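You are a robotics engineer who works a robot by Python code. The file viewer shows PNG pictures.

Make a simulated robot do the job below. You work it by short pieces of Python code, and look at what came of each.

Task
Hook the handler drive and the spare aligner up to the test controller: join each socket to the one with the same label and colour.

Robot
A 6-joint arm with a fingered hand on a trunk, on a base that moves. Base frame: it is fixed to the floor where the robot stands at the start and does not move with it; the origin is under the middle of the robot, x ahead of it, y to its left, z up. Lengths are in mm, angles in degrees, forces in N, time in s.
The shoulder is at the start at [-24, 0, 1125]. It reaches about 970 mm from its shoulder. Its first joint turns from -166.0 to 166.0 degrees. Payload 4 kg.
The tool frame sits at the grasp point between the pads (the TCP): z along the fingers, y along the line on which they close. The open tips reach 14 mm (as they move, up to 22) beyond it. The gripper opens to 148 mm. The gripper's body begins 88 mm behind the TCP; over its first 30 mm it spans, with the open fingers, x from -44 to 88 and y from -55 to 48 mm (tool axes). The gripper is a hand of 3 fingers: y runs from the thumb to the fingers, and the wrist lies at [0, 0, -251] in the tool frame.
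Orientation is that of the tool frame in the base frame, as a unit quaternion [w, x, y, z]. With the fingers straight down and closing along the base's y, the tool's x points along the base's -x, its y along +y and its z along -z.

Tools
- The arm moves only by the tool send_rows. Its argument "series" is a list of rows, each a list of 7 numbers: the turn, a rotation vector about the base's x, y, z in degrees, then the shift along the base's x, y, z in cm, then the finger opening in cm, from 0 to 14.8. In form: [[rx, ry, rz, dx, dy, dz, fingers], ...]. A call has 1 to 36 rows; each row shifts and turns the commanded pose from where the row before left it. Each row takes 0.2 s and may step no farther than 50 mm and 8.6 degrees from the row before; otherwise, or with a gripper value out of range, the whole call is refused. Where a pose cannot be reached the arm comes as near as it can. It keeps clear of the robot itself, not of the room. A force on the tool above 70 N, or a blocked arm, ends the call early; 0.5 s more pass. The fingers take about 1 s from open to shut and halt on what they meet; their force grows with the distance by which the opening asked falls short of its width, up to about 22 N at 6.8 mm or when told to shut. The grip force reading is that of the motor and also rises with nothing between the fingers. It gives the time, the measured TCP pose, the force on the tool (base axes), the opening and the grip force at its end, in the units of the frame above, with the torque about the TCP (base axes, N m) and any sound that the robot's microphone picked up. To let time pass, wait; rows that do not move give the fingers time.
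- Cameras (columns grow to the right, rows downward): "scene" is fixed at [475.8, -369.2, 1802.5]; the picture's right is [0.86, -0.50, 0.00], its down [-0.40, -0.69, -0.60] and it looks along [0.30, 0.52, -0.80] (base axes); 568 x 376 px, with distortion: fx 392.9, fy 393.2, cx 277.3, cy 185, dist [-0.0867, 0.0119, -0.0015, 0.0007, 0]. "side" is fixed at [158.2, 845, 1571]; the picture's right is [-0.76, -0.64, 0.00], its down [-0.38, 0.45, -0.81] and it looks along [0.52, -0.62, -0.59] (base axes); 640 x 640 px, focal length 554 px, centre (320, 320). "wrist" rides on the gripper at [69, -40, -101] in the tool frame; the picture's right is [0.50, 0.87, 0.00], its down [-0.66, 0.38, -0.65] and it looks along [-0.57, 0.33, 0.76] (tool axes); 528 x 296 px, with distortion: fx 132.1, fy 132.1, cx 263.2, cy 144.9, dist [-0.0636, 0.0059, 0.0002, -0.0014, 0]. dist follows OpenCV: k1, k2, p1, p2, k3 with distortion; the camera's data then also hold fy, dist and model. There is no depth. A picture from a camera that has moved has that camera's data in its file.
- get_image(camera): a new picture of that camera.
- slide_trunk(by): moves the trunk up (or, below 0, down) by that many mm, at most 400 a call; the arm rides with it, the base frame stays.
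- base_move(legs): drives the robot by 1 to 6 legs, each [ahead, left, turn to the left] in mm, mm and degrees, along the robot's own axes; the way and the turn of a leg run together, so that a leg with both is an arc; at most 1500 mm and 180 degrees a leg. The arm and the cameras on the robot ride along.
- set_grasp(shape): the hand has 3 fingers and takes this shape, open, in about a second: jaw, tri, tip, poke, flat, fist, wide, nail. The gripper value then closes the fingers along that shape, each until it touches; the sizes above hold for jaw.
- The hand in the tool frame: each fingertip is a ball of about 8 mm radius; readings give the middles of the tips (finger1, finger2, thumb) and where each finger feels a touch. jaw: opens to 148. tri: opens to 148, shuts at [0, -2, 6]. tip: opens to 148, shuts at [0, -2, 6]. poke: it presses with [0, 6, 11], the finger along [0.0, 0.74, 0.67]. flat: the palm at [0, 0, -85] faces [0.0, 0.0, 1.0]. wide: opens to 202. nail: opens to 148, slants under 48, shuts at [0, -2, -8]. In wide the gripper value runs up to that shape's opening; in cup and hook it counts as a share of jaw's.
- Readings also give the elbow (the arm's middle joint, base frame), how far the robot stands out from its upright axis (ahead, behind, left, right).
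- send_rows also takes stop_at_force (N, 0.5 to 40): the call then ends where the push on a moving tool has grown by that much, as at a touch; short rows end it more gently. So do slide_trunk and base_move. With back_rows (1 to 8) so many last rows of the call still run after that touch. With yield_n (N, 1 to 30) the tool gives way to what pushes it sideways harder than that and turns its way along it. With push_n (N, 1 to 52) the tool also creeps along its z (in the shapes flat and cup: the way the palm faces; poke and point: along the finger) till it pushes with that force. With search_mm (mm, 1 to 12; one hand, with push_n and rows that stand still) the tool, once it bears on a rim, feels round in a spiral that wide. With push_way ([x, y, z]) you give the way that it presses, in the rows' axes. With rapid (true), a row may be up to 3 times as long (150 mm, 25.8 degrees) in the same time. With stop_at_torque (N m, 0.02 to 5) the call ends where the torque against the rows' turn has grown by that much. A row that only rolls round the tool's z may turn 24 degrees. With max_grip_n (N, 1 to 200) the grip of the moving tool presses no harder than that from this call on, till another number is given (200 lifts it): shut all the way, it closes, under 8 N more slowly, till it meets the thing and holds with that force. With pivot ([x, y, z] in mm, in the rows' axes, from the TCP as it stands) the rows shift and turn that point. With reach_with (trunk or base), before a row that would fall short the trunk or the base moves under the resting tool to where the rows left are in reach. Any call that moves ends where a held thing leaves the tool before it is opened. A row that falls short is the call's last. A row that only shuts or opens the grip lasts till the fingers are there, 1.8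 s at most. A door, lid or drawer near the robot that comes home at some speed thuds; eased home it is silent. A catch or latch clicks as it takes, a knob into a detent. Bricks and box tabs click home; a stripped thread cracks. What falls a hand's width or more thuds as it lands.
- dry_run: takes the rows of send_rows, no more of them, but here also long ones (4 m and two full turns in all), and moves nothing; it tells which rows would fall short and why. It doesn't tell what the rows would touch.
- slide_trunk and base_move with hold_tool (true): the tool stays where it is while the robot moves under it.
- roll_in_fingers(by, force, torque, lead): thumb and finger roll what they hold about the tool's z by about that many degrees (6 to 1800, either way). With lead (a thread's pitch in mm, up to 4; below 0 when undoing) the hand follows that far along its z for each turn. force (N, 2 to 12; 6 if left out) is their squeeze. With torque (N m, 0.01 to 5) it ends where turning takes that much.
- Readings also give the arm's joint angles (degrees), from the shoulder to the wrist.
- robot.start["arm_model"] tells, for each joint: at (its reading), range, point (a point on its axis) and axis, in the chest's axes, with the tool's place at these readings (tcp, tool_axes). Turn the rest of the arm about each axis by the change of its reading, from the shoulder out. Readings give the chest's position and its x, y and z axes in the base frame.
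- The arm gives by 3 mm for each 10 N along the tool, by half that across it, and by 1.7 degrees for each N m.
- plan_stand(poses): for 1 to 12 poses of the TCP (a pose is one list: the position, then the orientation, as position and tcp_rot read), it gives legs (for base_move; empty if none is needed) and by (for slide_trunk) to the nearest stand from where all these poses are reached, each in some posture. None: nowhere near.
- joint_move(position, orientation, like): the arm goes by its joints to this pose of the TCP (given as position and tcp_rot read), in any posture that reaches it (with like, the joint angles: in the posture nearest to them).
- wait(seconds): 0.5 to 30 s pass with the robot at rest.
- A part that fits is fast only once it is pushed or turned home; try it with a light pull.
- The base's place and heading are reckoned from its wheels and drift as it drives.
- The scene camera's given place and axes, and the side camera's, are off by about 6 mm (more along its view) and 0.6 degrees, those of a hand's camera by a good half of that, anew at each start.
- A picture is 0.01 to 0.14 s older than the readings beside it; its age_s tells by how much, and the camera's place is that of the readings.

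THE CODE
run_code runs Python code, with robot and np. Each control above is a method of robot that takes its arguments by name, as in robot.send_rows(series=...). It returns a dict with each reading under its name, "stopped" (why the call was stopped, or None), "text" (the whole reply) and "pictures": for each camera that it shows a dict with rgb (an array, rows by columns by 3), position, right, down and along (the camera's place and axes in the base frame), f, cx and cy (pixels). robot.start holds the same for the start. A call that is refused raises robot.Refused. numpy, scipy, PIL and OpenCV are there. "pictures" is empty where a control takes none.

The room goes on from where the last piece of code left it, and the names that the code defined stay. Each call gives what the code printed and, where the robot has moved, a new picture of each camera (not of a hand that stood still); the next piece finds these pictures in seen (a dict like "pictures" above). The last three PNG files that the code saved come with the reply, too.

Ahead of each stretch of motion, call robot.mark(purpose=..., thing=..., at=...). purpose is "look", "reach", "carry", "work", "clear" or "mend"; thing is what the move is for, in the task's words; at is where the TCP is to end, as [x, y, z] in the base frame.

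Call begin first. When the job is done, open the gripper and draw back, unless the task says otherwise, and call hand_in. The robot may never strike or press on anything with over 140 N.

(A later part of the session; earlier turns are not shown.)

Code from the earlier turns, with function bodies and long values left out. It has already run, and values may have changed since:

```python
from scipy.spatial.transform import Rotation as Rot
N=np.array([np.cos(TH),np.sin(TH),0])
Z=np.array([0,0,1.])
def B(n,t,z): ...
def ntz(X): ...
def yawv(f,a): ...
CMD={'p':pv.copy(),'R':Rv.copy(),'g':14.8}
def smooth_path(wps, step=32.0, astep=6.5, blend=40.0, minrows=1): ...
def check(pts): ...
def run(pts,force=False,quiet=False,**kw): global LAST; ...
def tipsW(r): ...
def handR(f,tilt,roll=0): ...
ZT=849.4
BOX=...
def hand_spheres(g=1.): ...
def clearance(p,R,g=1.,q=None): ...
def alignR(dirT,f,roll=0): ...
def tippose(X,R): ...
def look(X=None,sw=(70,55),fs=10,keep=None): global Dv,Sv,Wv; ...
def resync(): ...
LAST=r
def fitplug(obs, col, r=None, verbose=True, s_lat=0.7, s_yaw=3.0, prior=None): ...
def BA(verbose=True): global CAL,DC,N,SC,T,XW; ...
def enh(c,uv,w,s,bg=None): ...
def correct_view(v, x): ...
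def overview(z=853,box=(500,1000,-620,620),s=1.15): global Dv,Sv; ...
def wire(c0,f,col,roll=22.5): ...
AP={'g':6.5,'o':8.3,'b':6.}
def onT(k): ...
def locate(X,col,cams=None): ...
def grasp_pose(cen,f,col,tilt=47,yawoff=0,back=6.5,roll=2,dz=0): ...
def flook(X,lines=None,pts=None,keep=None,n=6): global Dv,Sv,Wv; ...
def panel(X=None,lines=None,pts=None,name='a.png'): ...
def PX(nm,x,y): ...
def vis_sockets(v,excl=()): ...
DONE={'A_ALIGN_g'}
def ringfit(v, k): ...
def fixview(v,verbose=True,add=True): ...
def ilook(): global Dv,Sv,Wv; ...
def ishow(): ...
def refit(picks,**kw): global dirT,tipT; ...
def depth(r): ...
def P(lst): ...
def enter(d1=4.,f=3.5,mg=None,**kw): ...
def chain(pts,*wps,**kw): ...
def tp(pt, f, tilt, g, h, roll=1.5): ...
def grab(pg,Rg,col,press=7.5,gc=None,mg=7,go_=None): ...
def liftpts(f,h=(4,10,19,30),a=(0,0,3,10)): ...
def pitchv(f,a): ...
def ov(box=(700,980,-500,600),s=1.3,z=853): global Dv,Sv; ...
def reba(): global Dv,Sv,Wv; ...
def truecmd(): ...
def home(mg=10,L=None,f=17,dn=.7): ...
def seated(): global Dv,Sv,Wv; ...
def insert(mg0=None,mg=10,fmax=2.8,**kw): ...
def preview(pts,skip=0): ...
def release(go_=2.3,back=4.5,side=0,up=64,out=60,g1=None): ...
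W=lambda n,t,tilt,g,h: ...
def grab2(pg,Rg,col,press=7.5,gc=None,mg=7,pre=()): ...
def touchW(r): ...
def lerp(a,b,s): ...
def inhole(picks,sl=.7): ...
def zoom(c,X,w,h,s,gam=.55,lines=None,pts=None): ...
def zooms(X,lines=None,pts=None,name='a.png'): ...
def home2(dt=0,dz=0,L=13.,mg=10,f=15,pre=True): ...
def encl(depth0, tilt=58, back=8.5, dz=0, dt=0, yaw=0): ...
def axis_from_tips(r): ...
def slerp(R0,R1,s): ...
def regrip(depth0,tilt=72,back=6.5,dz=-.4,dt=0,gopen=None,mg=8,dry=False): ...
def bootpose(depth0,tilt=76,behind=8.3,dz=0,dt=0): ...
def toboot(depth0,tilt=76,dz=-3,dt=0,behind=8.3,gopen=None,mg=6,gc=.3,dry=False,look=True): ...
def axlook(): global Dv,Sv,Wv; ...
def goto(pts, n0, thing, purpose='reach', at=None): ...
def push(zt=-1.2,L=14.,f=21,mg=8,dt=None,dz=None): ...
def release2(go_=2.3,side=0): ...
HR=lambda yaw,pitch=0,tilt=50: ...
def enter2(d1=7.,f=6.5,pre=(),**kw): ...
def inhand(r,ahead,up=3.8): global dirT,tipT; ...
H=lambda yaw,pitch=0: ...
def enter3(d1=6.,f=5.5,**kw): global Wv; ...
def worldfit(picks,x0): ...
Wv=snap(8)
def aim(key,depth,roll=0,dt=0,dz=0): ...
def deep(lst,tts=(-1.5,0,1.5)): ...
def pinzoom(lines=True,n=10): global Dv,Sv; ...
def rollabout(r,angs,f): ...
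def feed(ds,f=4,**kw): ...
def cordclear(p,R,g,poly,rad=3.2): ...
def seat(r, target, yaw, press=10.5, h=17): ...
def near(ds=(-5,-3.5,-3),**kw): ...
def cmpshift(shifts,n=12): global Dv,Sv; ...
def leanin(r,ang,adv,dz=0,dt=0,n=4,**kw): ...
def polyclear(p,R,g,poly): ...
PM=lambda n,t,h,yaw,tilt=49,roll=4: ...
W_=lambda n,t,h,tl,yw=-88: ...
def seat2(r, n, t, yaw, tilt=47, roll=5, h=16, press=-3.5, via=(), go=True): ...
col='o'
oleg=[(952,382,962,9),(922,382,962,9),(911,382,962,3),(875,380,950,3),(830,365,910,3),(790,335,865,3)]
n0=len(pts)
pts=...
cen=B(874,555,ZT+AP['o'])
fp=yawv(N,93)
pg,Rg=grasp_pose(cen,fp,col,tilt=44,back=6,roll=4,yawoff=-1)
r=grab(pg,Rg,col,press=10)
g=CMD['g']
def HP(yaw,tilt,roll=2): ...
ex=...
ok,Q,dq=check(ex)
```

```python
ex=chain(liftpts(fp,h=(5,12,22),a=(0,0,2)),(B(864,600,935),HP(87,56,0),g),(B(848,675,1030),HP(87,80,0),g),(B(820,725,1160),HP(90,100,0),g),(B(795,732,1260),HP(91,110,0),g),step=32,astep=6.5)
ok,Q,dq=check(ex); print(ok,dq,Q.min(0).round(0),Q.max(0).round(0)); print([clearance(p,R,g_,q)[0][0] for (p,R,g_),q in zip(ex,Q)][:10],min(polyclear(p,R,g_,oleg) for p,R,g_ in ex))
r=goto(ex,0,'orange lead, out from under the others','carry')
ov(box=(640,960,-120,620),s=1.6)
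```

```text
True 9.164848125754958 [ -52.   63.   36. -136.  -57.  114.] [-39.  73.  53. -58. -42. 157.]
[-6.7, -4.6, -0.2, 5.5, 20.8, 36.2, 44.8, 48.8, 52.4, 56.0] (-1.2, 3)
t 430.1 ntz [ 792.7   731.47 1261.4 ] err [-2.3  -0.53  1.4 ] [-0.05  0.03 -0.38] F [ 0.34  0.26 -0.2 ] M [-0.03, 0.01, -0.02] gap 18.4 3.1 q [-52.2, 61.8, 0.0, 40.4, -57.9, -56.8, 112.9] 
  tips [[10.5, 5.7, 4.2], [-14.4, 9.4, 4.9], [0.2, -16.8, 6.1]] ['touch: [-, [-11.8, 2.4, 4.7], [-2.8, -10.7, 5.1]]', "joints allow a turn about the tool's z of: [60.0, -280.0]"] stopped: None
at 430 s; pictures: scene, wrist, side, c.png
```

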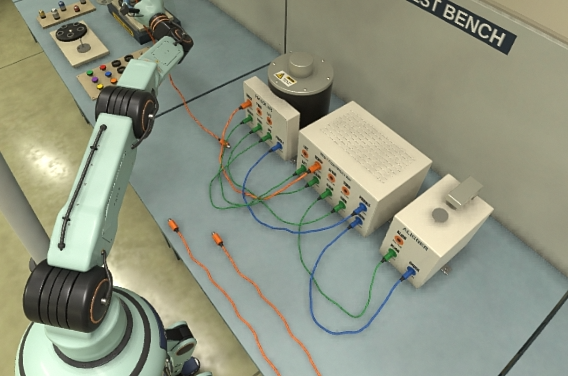

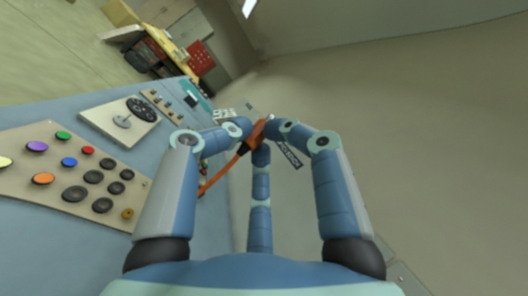

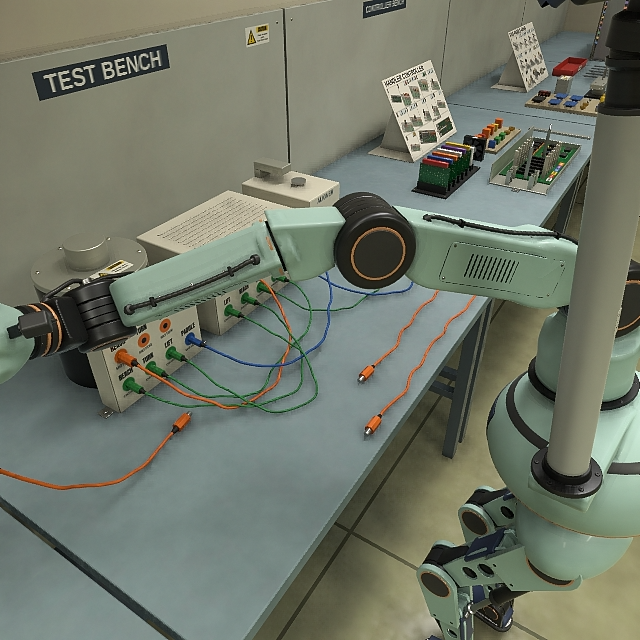

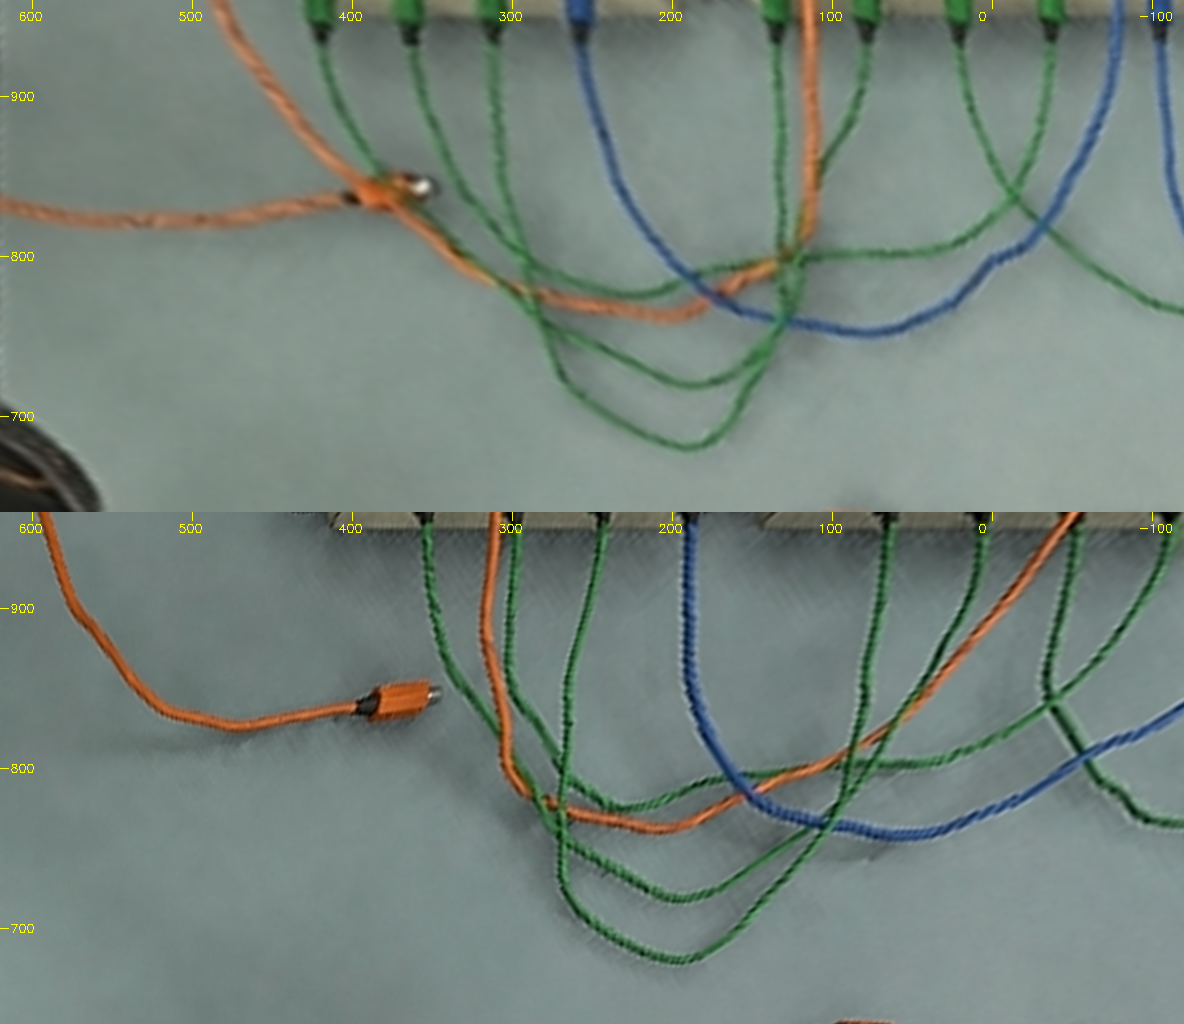

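```python
key='C_TURN_o'; ft=np.array(r['fingertips']); mid=(ft[1]+ft[2])/2
Rq=handR(N,48); dirT=Rq.T@N; tipT=mid+dirT*34-Rq.T@Z*2
Rt=alignR(dirT,N); pt=tippose(XW[key]-N*15,Rt)
ex=smooth_path([(B(760,715,1350),HP(92,116,0),g),(B(690,650,1408),HP(94,120,0),g),(B(615,575,1408),HP(94,120,0),g),(B(650,440,1320),HP(80,108,0),g),(B(730,260,1195),HP(56,88,0),g),(B(800,70,1075),HP(26,68,0),g),(B(855,-45,1005),HP(4,56,0),g),(pt-N*10+Z*3,Rt,g),(pt,Rt,g)],step=32,astep=6)
ok,Q,dq=check(ex); print(ok,dq,len(ex)); print(Q.round(0)[::2]); print(min(clearance(p,R,g_,q)[0] for (p,R,g_),q in zip(ex,Q)))
```

```text
True 7.285944297612602 43
[[-52.  61.  41. -57. -57. 113.]
 [-53.  55.  47. -54. -59. 111.]
 [-54.  48.  56. -51. -62. 108.]
 [-55.  39.  70. -48. -66. 104.]
 [-55.  31.  82. -46. -70. 100.]
 [-56.  23.  96. -44. -74.  95.]
 [-54.  16. 107. -44. -76.  92.]
 [-50.  12. 116. -45. -76.  89.]
 [-44.   8. 124. -46. -76.  87.]
 [-39.   5. 130. -47. -75.  85.]
 [-33.   3. 135. -48. -73.  84.]
 [-27.   2. 138. -50. -71.  83.]
 [-21.   1. 141. -51. -69.  82.]
 [-15.   2. 143. -52. -66.  81.]
 [-10.   2. 144. -50. -63.  80.]
 [ -6.   3. 145. -48. -59.  79.]
 [ -2.   5. 144. -45. -55.  78.]
 [  0.   8. 143. -41. -50.  76.]
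 [  2.  11. 140. -35. -44.  74.]
 [  3.  15. 136. -27. -38.  72.]
 [  2.  19. 127. -21. -27.  72.]
 [  1.  23. 120. -19. -20.  72.]]
(22.8, 'C', 5)
at 430 s; pictures: none, as the robot has not moved
```

```python
robot.mark(purpose='carry',thing='orange lead to controller TURN',at=list(map(float,pt)))
r=run(ex[:36],quiet=True)
if not r['stopped']: r=run(ex[36:]); ilook()
ov(box=(560,960,-120,620),s=1.5)
```

```text
t 439.7 ntz [906.03 -51.92 974.9 ] err [1.44 2.6  1.22] [ 0.12  0.03 -0.23] F [ 0.19 -0.13  0.2 ] M [0.02, -0.02, -0.06] gap 18.7 3.4 q [0.9, 23.6, 0.0, 119.8, -18.5, -19.8, 72.3] 
  tips [[9.3, 4.6, 2.6], [-13.6, 8.1, 4.3], [-0.3, -15.2, 5.8]] ['touch: [[3.6, 6.3, 12.7], [-10.7, 3.0, 4.6], [-4.0, -11.3, 5.3]]', "joints allow a turn about the tool's z of: [100.0, -240.0]"] stopped: None
C_ALIGN_o [-0.63 -0.13] 13.5 48; C_TURN_o [-1.18  0.22] 13.8 34; 
 true-cmd [0.72 1.07 0.02] rot [ 0.03 -0.03  0.01] rms 0.65
tip-socket [-14.26   1.07   0.07] dir [ 1. -0.  0.]
at 440 s; pictures: scene, wrist, side, a.png, b.png, c.png
```

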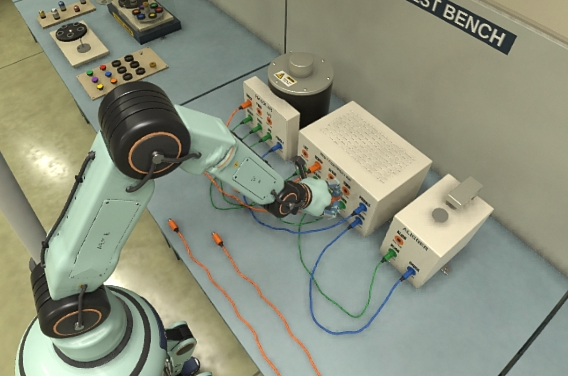

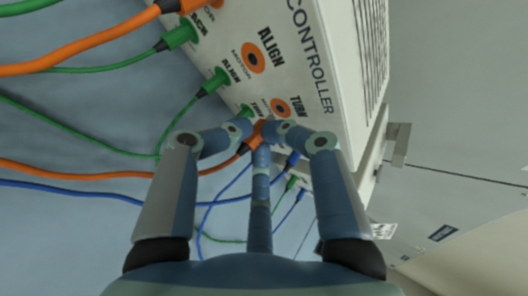

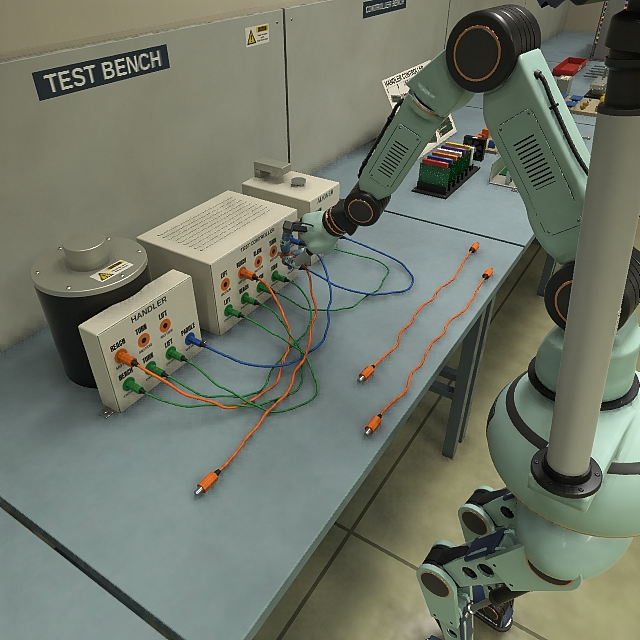

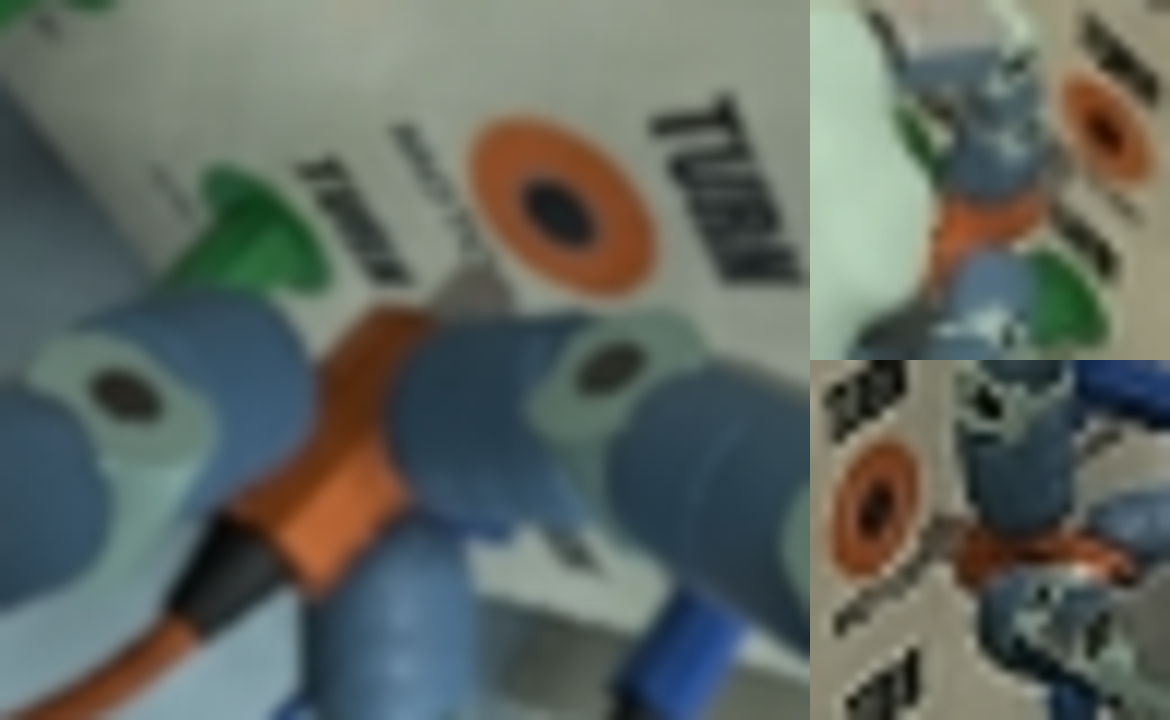

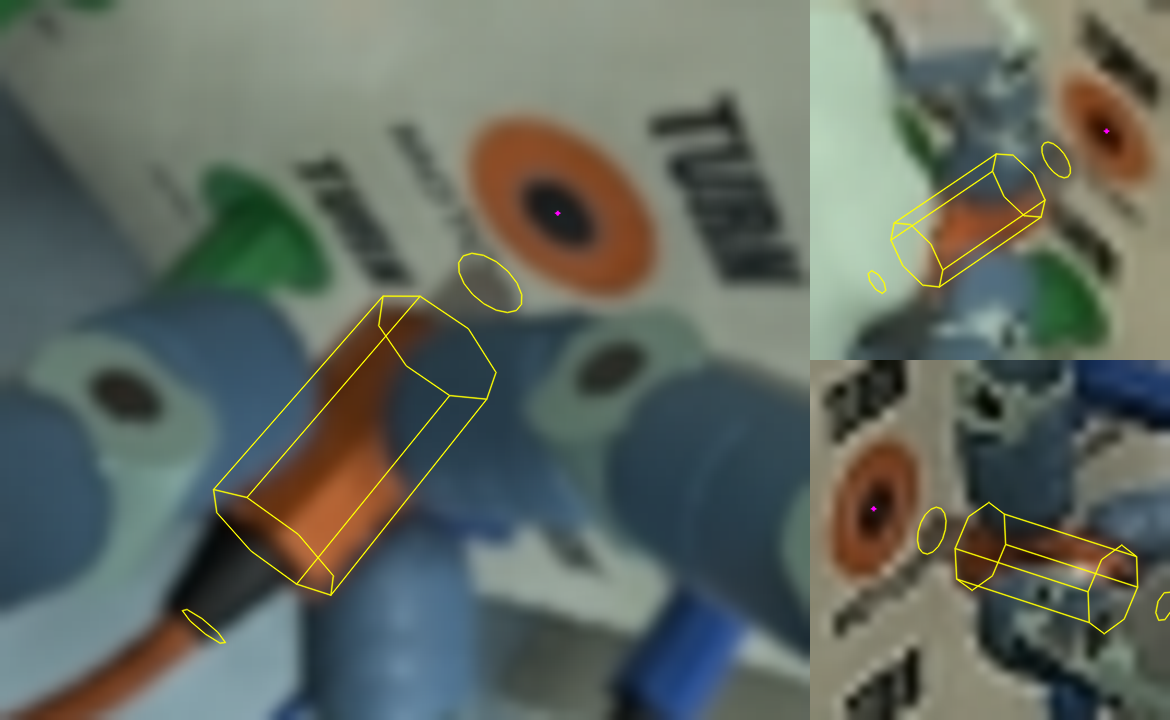

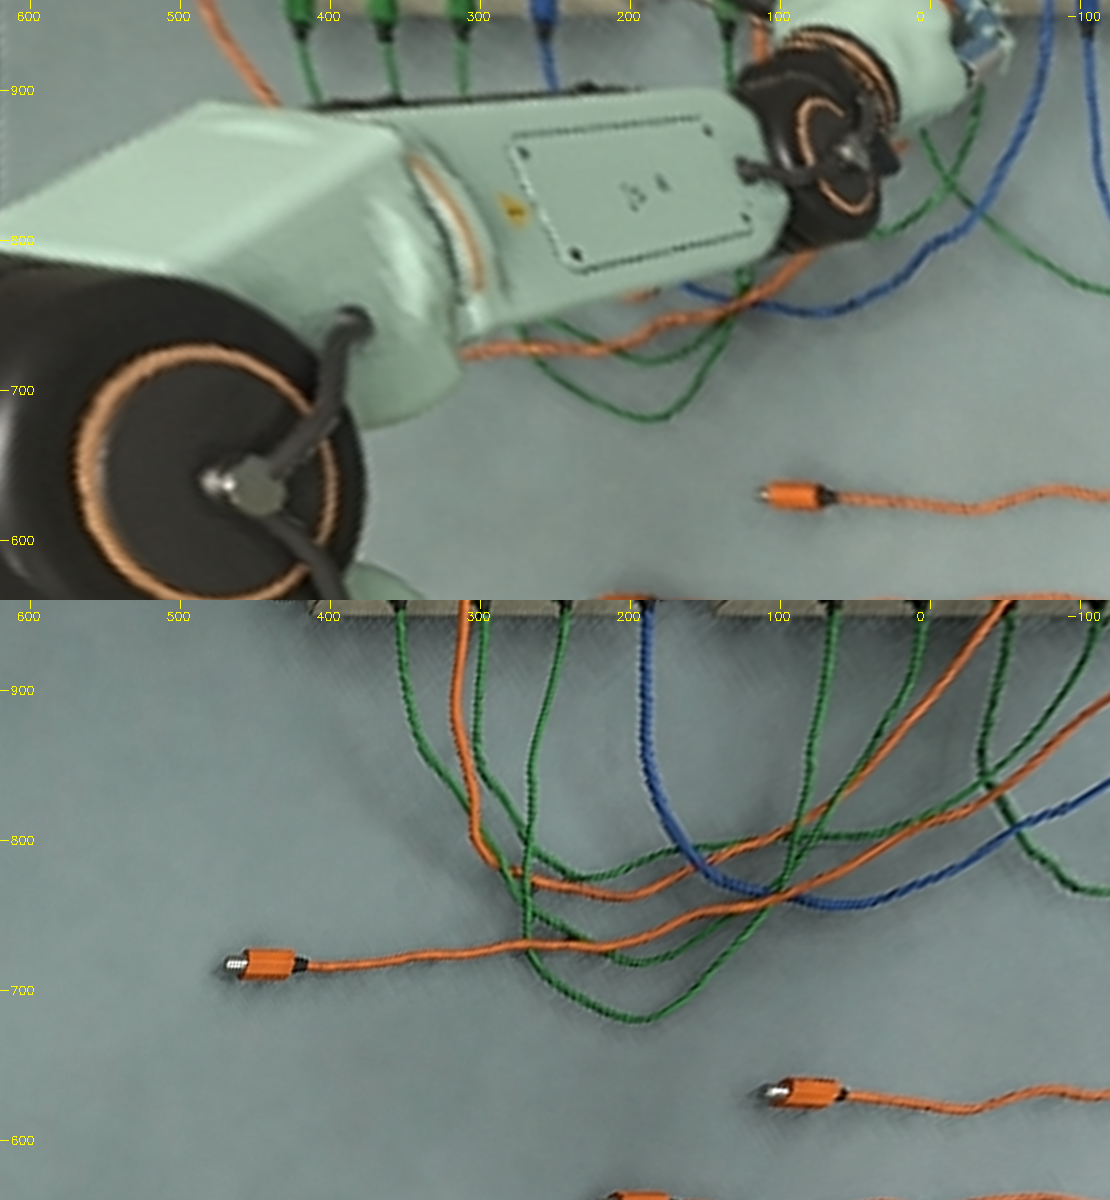

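```python
refit(P([('W',52.7,186,626,.3),('W',41.2,262,545,.4),('W',0,477,289,.3),('S',0,1058,172,.9),('S',11.2,1025,200,.9),('D',0,936,536,.6),('D',11.2,975,550,.9)]))
ishow()
```

```text
tip [ 9.61  6.41 32.67] tilt 47.9 yaw 0.8 pinch behind tip 33.4 lat 0.1 up 4.2 res [ 0.8 -0.  -1.  -0.2  0.3  0.3 -0.4 -0.5 -0.9 -0.7  0.   0.3  0.9  0.4  0.2  1.1  0.1] 
 world tip [937.32 -54.19 960.46] dir [ 1.   -0.02  0.  ]
tip-socket [-15.01   0.67  -1.6 ]
tip-socket [-15.01   0.67  -1.6 ] dir [ 1.   -0.02  0.  ]
at 440 s; pictures: a.png, b.png
```

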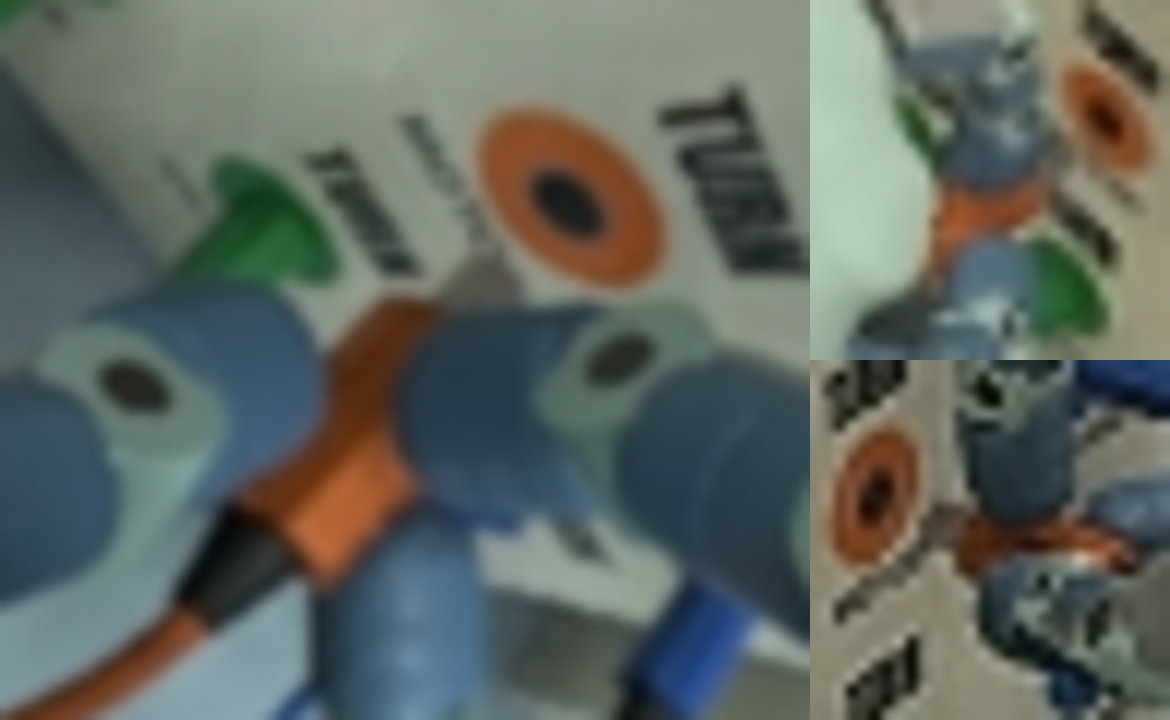

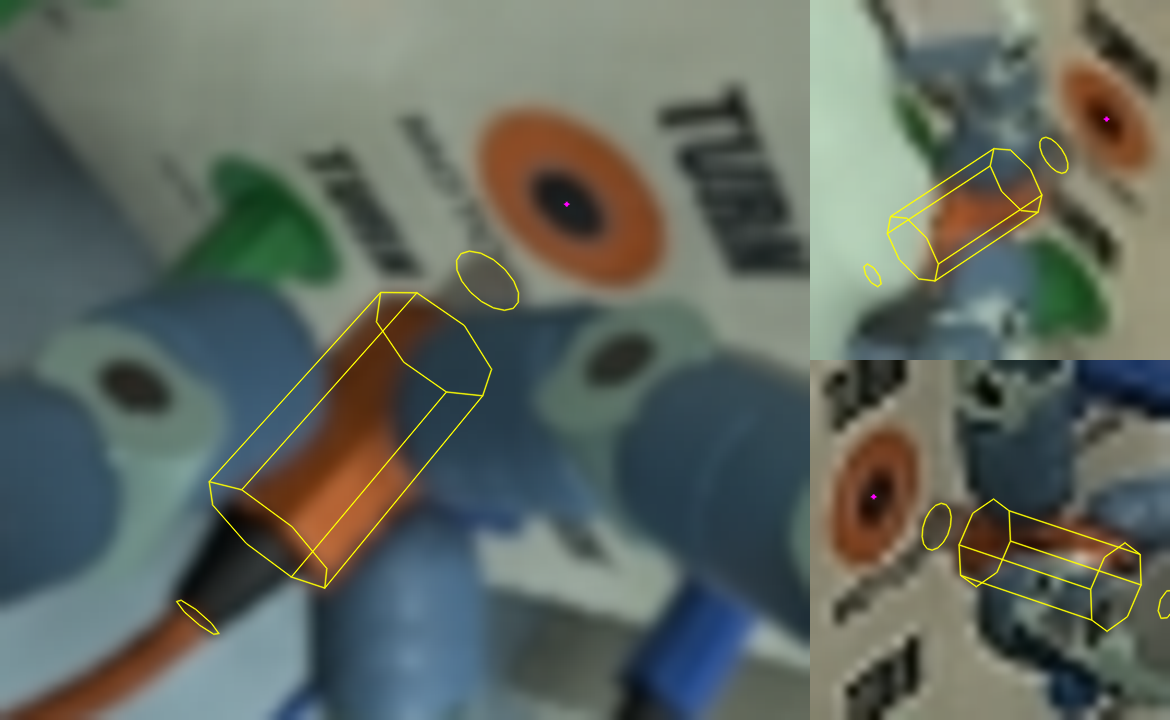

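```python
print(BOX)
truecmd(); g=CMD['g']; ft=np.array(r['fingertips']); mid=(ft[1]+ft[2])/2; Rt=alignR(dirT,N,roll=2)
ztop=[b for b in BOX if b[0]=='C'][0][3]
PM=lambda n,t,z:(B(n,t,z)-Rt@mid,Rt,g)
pts=smooth_path([PM(900,-54,ztop-5),PM(912,-54,ztop+30),PM(950,-54,ztop+30),PM(964,-54,ztop+21)],step=26,astep=6,blend=16)
tipz=[ntz(p+R@tipT) for p,R,_ in pts]; print(np.round(tipz,0).tolist())
robot.mark(purpose='mend',thing='orange plug, seat it in the fingers',at=list(map(float,PM(964,-54,ztop+9)[0])))
preview(pts); r=run(pts)
r=run([PM(964,-54,ztop+z) for z in (17,14,11.5,9,7,5,3,1.5)],stop_at_force=13)
ft=np.array(r['fingertips']); print('tips',ntz(tipsW(r)).ravel(),'pinch dist',np.linalg.norm(ft[1]-ft[2]).round(1)); print(touchW(r))
flook(B(970,-54,ztop+8))
```

```text
[('H', (951, 1000), (195, 412), 1031), ('Hc', (990, 1180), (200, 410), 1090), ('C', (951, 1162), (-152, 147), 1031), ('A', (951, 1112), (-349, -206), 1031), ('Ab', (1030, 1120), (-310, -245), 1075), ('wall', (1185, 1400), (-2000, 2000), 2000)]
[[937.0, -54.0, 968.0], [935.0, -54.0, 990.0], [934.0, -54.0, 1014.0], [938.0, -54.0, 1036.0], [948.0, -54.0, 1056.0], [971.0, -54.0, 1057.0], [991.0, -54.0, 1052.0], [997.0, -54.0, 1048.0]]
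rows 8 ok True dq 17 qmin [  1.  14. 105. -87. -19.  75.] qmax [  2.  22. 120. -21.  -8. 142.] box (10.6, 'C', 9) end ((10.6, 'C', 9), (192.2, 9)) table (112.9, 9)
t 441.6 ntz [ 963.94  -52.63 1061.7 ] err [-1.52  1.26  0.52] [-0.22 -0.07 -0.14] F [-0.37  0.25 -0.3 ] M [0.03, 0.05, -0.05] gap 19.5 3.4 q [1.0, 20.3, 0.0, 105.2, -84.7, -8.0, 140.1] 
  tips [[9.1, 6.9, 3.6], [-13.6, 8.1, 4.3], [0.5, -17.3, 4.1]] ['touch: [-, [-11.1, 3.4, 5.2], [-2.7, -11.0, 5.1]]', "joints allow a turn about the tool's z of: [30.0, -320.0]"] stopped: None
t 443.5 ntz [ 965.48  -52.44 1049.  ] err [0.02 1.46 7.32] [ 0.13 -0.6   0.05] F [ 0.67  1.22 10.5 ] M [0.04, -0.09, 0.01] gap 19.4 6.8 q [1.1, 21.9, 0.0, 106.0, -67.1, -9.0, 122.4] 
  tips [[10.4, 6.4, 2.9], [-12.1, 8.9, 4.8], [-0.2, -14.9, 5.4]] ['touch: [[6.2, 7.9, 12.3], [-10.4, 4.8, 4.4], [-3.1, -12.1, 7.2]]', "joints allow a turn about the tool's z of: [50.0, -300.0]"] stopped: None
tips [ 975.74  -52.88 1056.22  965.3   -65.91 1040.82  964.29  -39.33 1040.17] pinch dist 26.6
[[980.9, -55.9, 1047.7], [964.5, -61.5, 1040.8], [965.0, -43.1, 1038.0]]
at 444 s; pictures: scene, wrist, side, a.png
```

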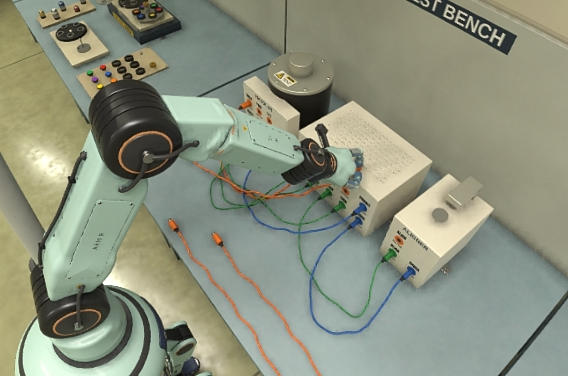

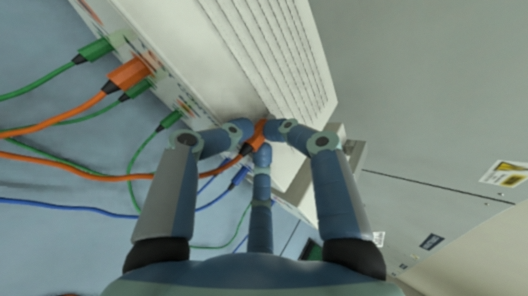

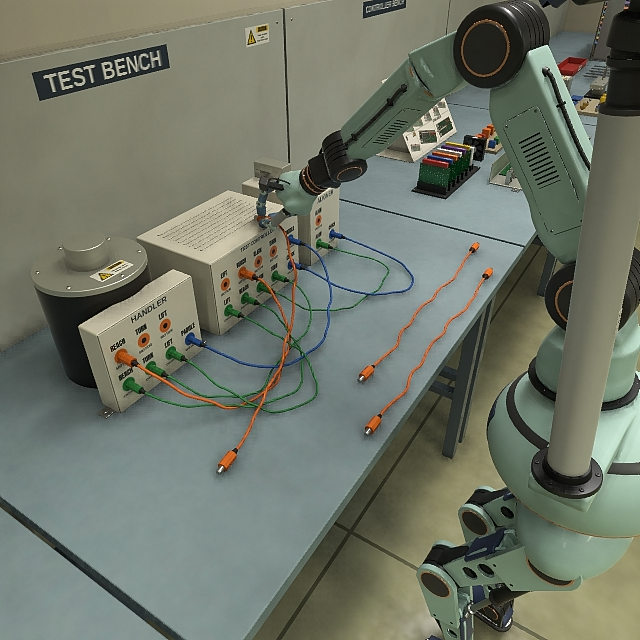

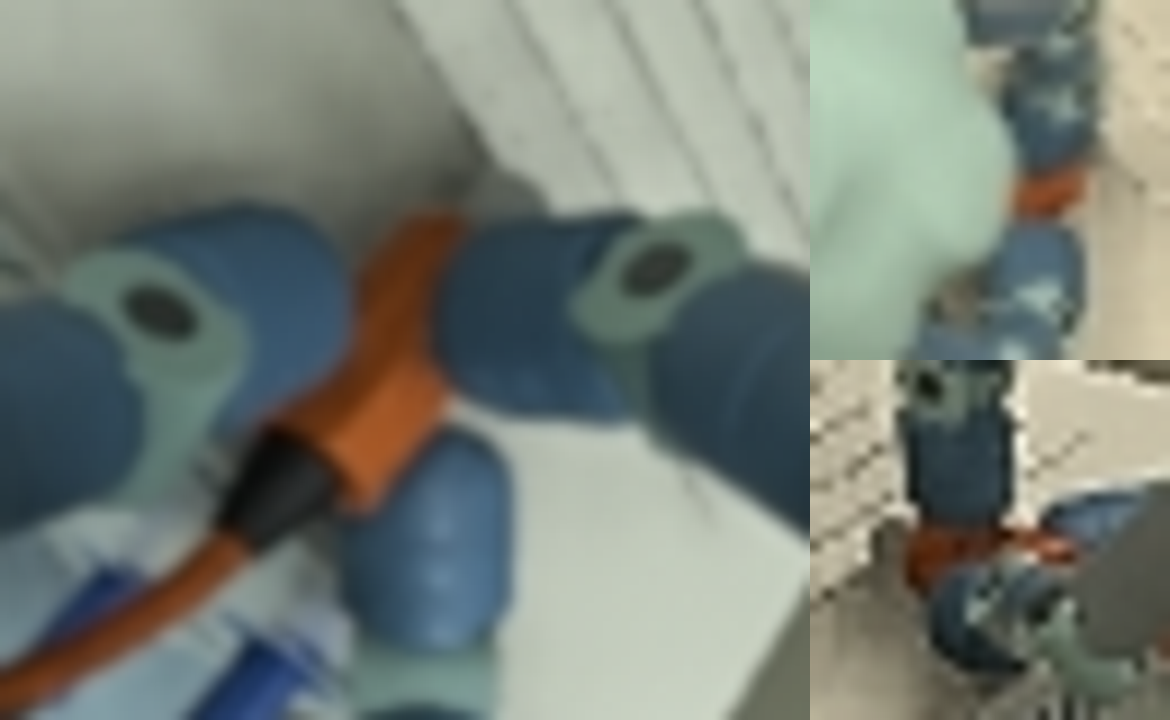

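```python
print(CMD, key, col, tipT, dirT)
print({k:np.round(ntz(v),1) for k,v in XW.items()})
print(DONE)
```

```text
{'p': array([ 964.18,   73.45, 1041.68]), 'R': array([[ 0.5 ,  0.46,  0.73],
       [ 0.56, -0.82,  0.13],
       [ 0.66,  0.34, -0.67]]), 'g': 1.3} C_TURN_o o [ 9.61  6.41 32.67] [0.57 0.35 0.74]
{'H_REACH_o': array([952.3, 382.1, 962.1]), 'H_TURN_o': array([952.3, 330.2, 962.1]), 'H_LIFT_o': array([952.3, 278.5, 962.1]), 'H_REACH_g': array([952.3, 382.1, 897.2]), 'H_TURN_g': array([952.3, 330.2, 897.2]), 'H_LIFT_g': array([952.3, 278.5, 897.2]), 'H_PADDLE_b': array([952.3, 226.5, 897.2]), 'C_LIFT_o': array([952.3, 109.9, 962.1]), 'C_REACH_o': array([952.3,  54.9, 962.1]), 'C_ALIGN_o': array([952.3,  -0. , 962.1]), 'C_TURN_o': array([952.3, -54.9, 962.1]), 'C_PADDLE_b': array([ 952.3, -119.7,  962.1]), 'C_LIFT_g': array([952.3, 109.9, 897.2]), 'C_REACH_g': array([952.3,  54.9, 897.2]), 'C_ALIGN_g': array([952.3,  -0. , 897.2]), 'C_TURN_g': array([952.3, -54.9, 897.2]), 'C_CHUCK_b': array([ 952.3, -119.7,  897.2]), 'A_ALIGN_o': array([ 952.3, -242.8,  962.1]), 'A_ALIGN_g': array([ 952.3, -242.8,  897.2]), 'A_CHUCK_b': array([ 952.3, -307.1,  897.2]), 'o1L': array([870.2, 555.5, 860.3]), 'o1R': array([867.6, -43.1, 860.3]), 'o2L': array([805.1, 524.9, 860.3]), 'o2R': array([805.4, -73.8, 860.3]), 'g1L': array([894.2,  70.2, 858.3]), 'g1R': array([ 893.3, -530.2,  858.3]), 'g2L': array([835.8, 158.5, 858.3]), 'g2R': array([ 838.4, -441.6,  858.3]), 'g3L': array([761. , 430. , 858.3]), 'g3R': array([ 762.3, -169.1,  858.3]), 'b1L': array([733.7, 158.6, 857.8]), 'b1R': array([ 739.1, -441. ,  857.8]), 'b2L': array([694.4, 536.5, 857.8]), 'b2R': array([681.9, -61.4, 857.8]), 'o3L': array([628.3,  86.9, 860.3]), 'o3R': array([ 629.8, -513.8,  860.3]), 'g4L':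 array([604.2, 526.7, 858.3]), 'g4R': array([599.8, -71.8, 858.3]), 'o4L': array([553.3, 198.8, 860.3]), 'o4R': array([ 555. , -401. ,  860.3])}
{'H_PADDLE_b', 'C_ALIGN_g', 'C_TURN_g', 'C_REACH_g', 'H_REACH_o', 'C_REACH_o', 'H_REACH_g', 'A_ALIGN_g', 'C_CHUCK_b', 'H_LIFT_g', 'A_CHUCK_b', 'C_PADDLE_b', 'C_LIFT_g', 'H_TURN_g'}
at 444 s; pictures: none, as the robot has not moved
```

```python
print(ntz(CMD['p']+CMD['R']@mid), ntz(tipsW(LAST)))
tipT=tipT+Rt.T@(Z*2.7)
Rt2=alignR(dirT,N); pt=tippose(XW[key]-N*13,Rt2)
print(ntz(pt+Rt2@mid), np.degrees(Rot.from_matrix(Rt2@Rt.T).magnitude()))
pts=[PM(964,-54,ztop+9),PM(962,-54,ztop+19)]
pts=chain(pts,PM(945,-54,ztop+30),PM(903,-54,ztop+22),PM(895,-54.5,ztop-25),(pt-N*6+Z*8,Rt2,g),(pt,Rt2,g),step=26,astep=6,blend=14)
preview(pts,skip=2)
for p_,R_,_ in pts: print(ntz(p_+R_@tipT).round(0),end=' ')
```

```text
[ 964.   -54.  1032.5] [[ 975.74  -52.88 1056.22]
 [ 965.3   -65.91 1040.82]
 [ 964.29  -39.33 1040.17]]
[905.88 -55.08 963.52] 1.999999999999998
rows 10 ok True dq 14 qmin [  1.  14. 105. -83. -20.  74.] qmax [  2.  24. 120. -22.  -8. 138.] box (12.9, 'C', 9) end ((20.0, 'C', 5), (104.1, 9)) table (104.1, 9)
[ 997.  -54. 1039.] [ 995.  -54. 1049.] [ 989.  -54. 1053.] [ 969.  -54. 1058.] [ 946.  -54. 1053.] [ 934.  -54. 1037.] [ 930.  -54. 1013.] [931. -55. 990.] [935. -55. 968.] [939. -55. 962.]
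at 444 s; pictures: none, as the robot has not moved
```

```python
r=goto(pts,0,'orange plug to controller TURN','carry'); print(ntz(tipsW(r)).ravel()); ilook()
```

```text
t 446.0 ntz [908.31 -54.54 973.1 ] err [0.96 0.12 0.41] [-0.04  0.11 -0.19] F [ 0.46 -0.36 -0.5 ] M [0.04, -0.01, 0.02] gap 18.6 2.6 q [1.4, 24.0, 0.0, 119.2, -21.5, -19.5, 74.3] 
  tips [[10.4, 6.2, 4.5], [-14.4, 9.2, 4.1], [0.1, -17.0, 4.6]] ['touch: [-, [-11.0, 2.5, 5.4], [-3.1, -11.4, 4.7]]', "joints allow a turn about the tool's z of: [100.0, -240.0]"] stopped: None
[919.77 -54.58 979.05 906.23 -69.74 964.52 905.91 -39.8  963.77]
C_ALIGN_o [0.55 0.64] 13.5 48; C_TURN_o [0.25 0.92] 13.7 33; 
 true-cmd [ 0.04 -0.3  -0.39] rot [-0.01 -0.02  0.01] rms 0.59
tip-socket [-12.96  -0.29  -0.41] dir [ 1.  0. -0.]
at 446 s; pictures: scene, wrist, side, a.png, b.png
```

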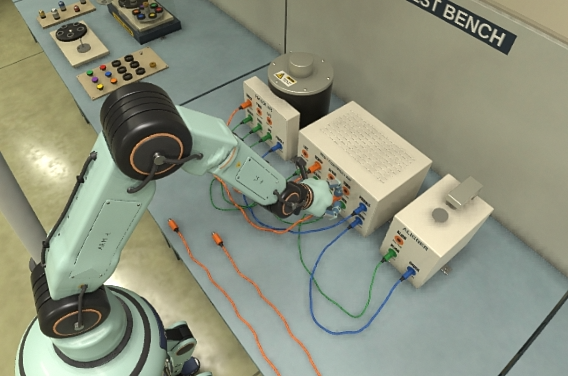

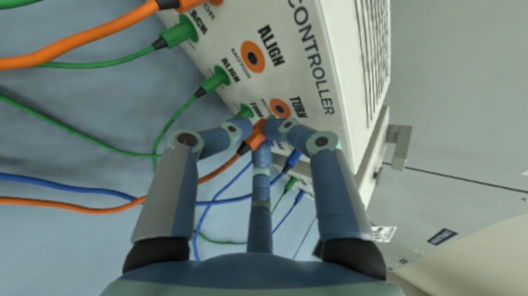

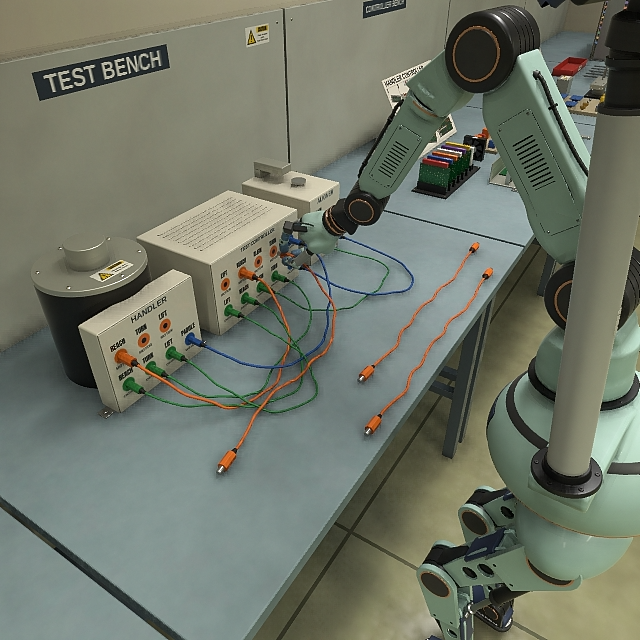

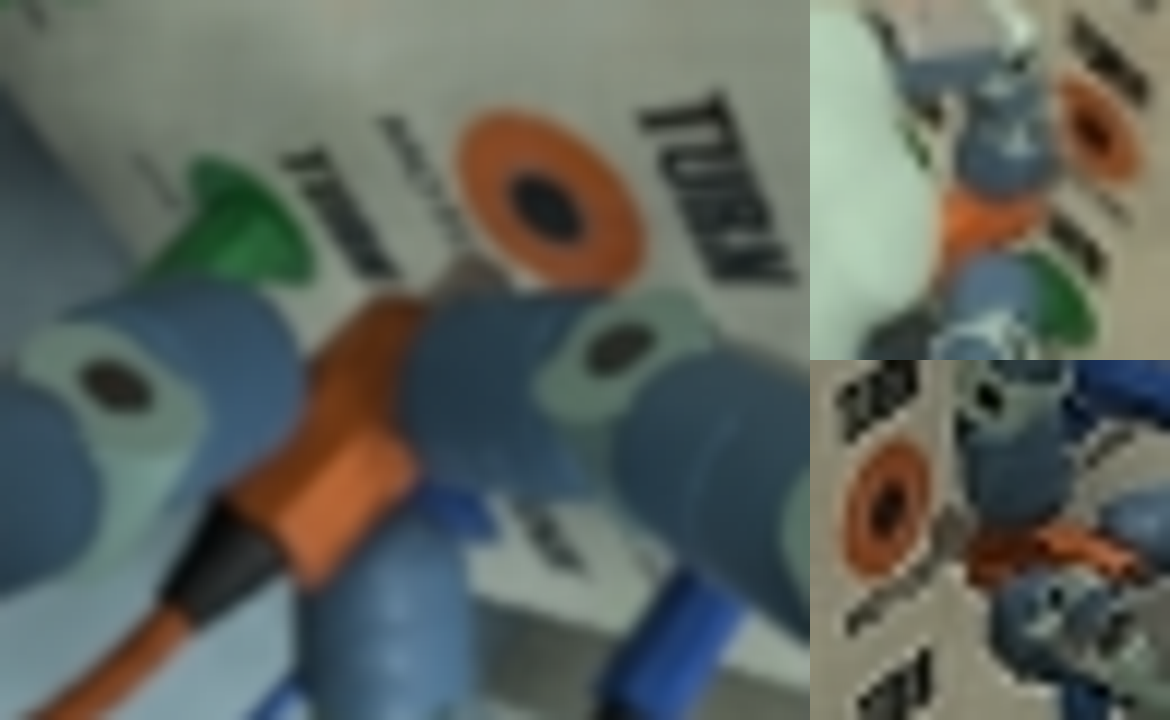

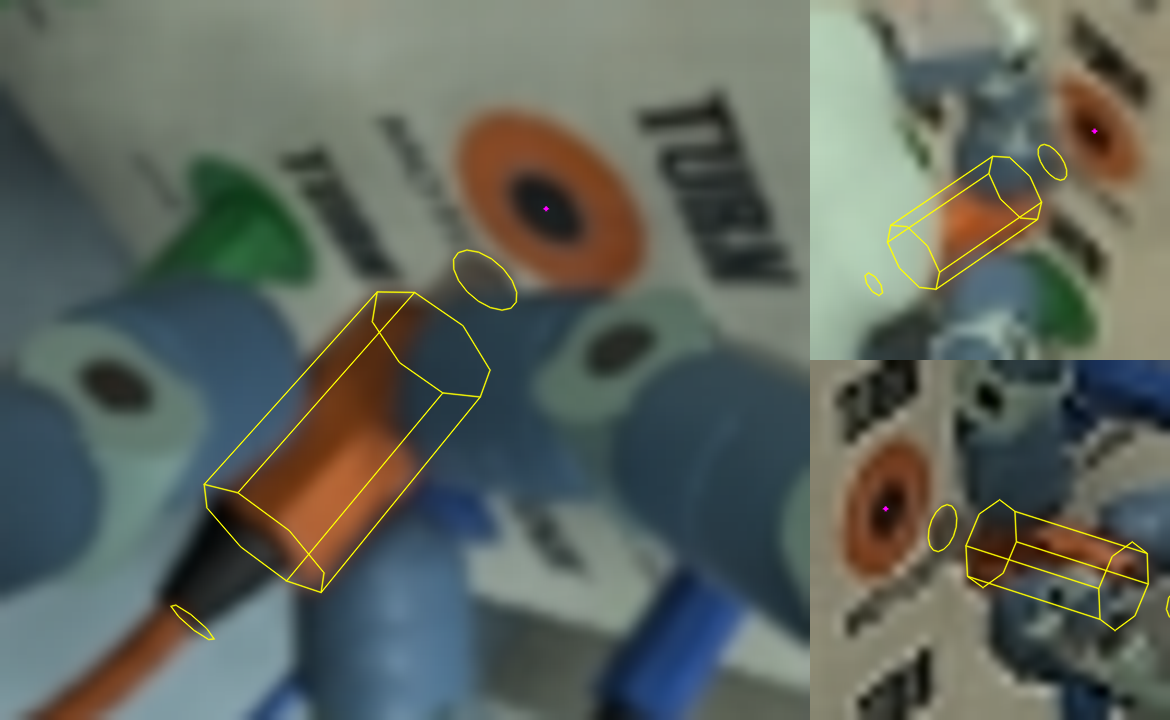

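```python
refit(P([('W',52.7,183,612,.3),('W',41.2,259,532,.4),('W',0,479,282,.3),('D',0,947,531,.4)])); ishow()
```

```text
tip [10.29  7.47 32.05] tilt 48.4 yaw 2.4 pinch behind tip 34.5 lat 0.3 up 2.8 res [ 0.4  0.2 -0.7 -0.1  0.3  0.3 -0.8  0.3  0.5  0.6  0.2] 
 world tip [939.67 -55.82 960.19] dir [ 1.   -0.03 -0.01]
tip-socket [-12.66  -0.96  -1.86]
tip-socket [-12.66  -0.96  -1.86] dir [ 1.   -0.03 -0.01]
at 446 s; pictures: a.png, b.png
```

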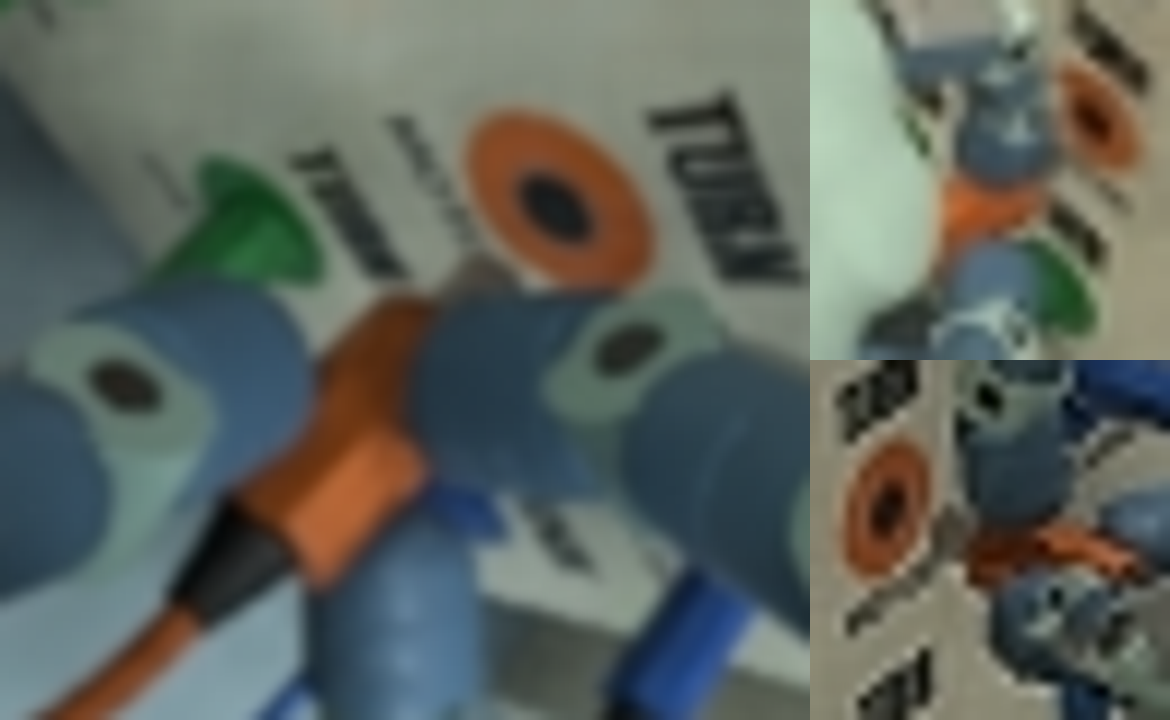

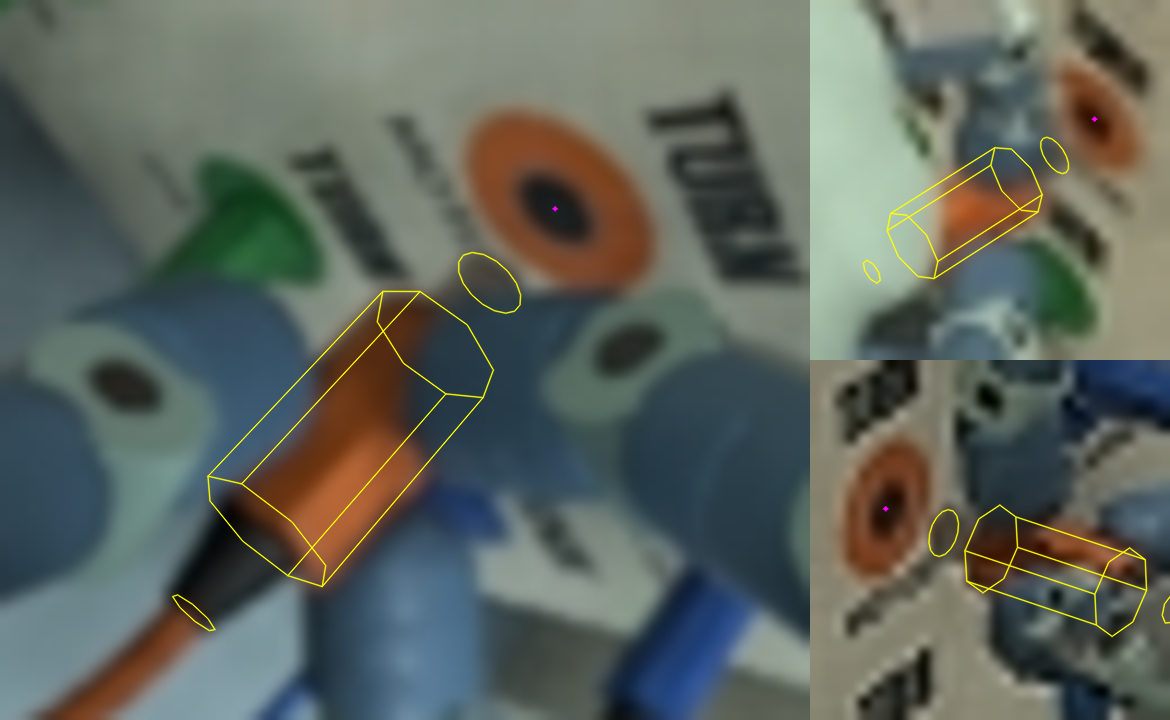

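```python
r=near((-7,-3.4),dz=-.5)
```

```text
t 446.7 ntz [917.2  -54.41 974.9 ] err [0.67 0.5  1.53] [0.12 0.01 0.1 ] F [ 0.99 -0.13  0.6 ] M [-0.01, 0.04, -0.01] gap 18.3 3.0 q [2.1, 24.9, 0.0, 117.6, -27.3, -20.1, 78.2] 
  tips [[10.4, 6.2, 4.5], [-15.5, 9.1, 4.9], [0.1, -17.0, 4.6]] ['touch: [-, [-9.8, 2.8, 5.9], [-2.1, -11.2, 5.3]]', "joints allow a turn about the tool's z of: [90.0, -250.0]"] stopped: None
C_ALIGN_o [0.36 0.67] 13.5 48; C_TURN_o [0.15 0.78] 13.8 25; 
 true-cmd [-0.23 -0.49 -0.17] rot [-0.01 -0.01 -0.  ] rms 0.41
tip-socket [-3.62 -0.45 -0.63] dir [1. 0. 0.]
at 447 s; pictures: scene, wrist, side, b.png, a.png
```

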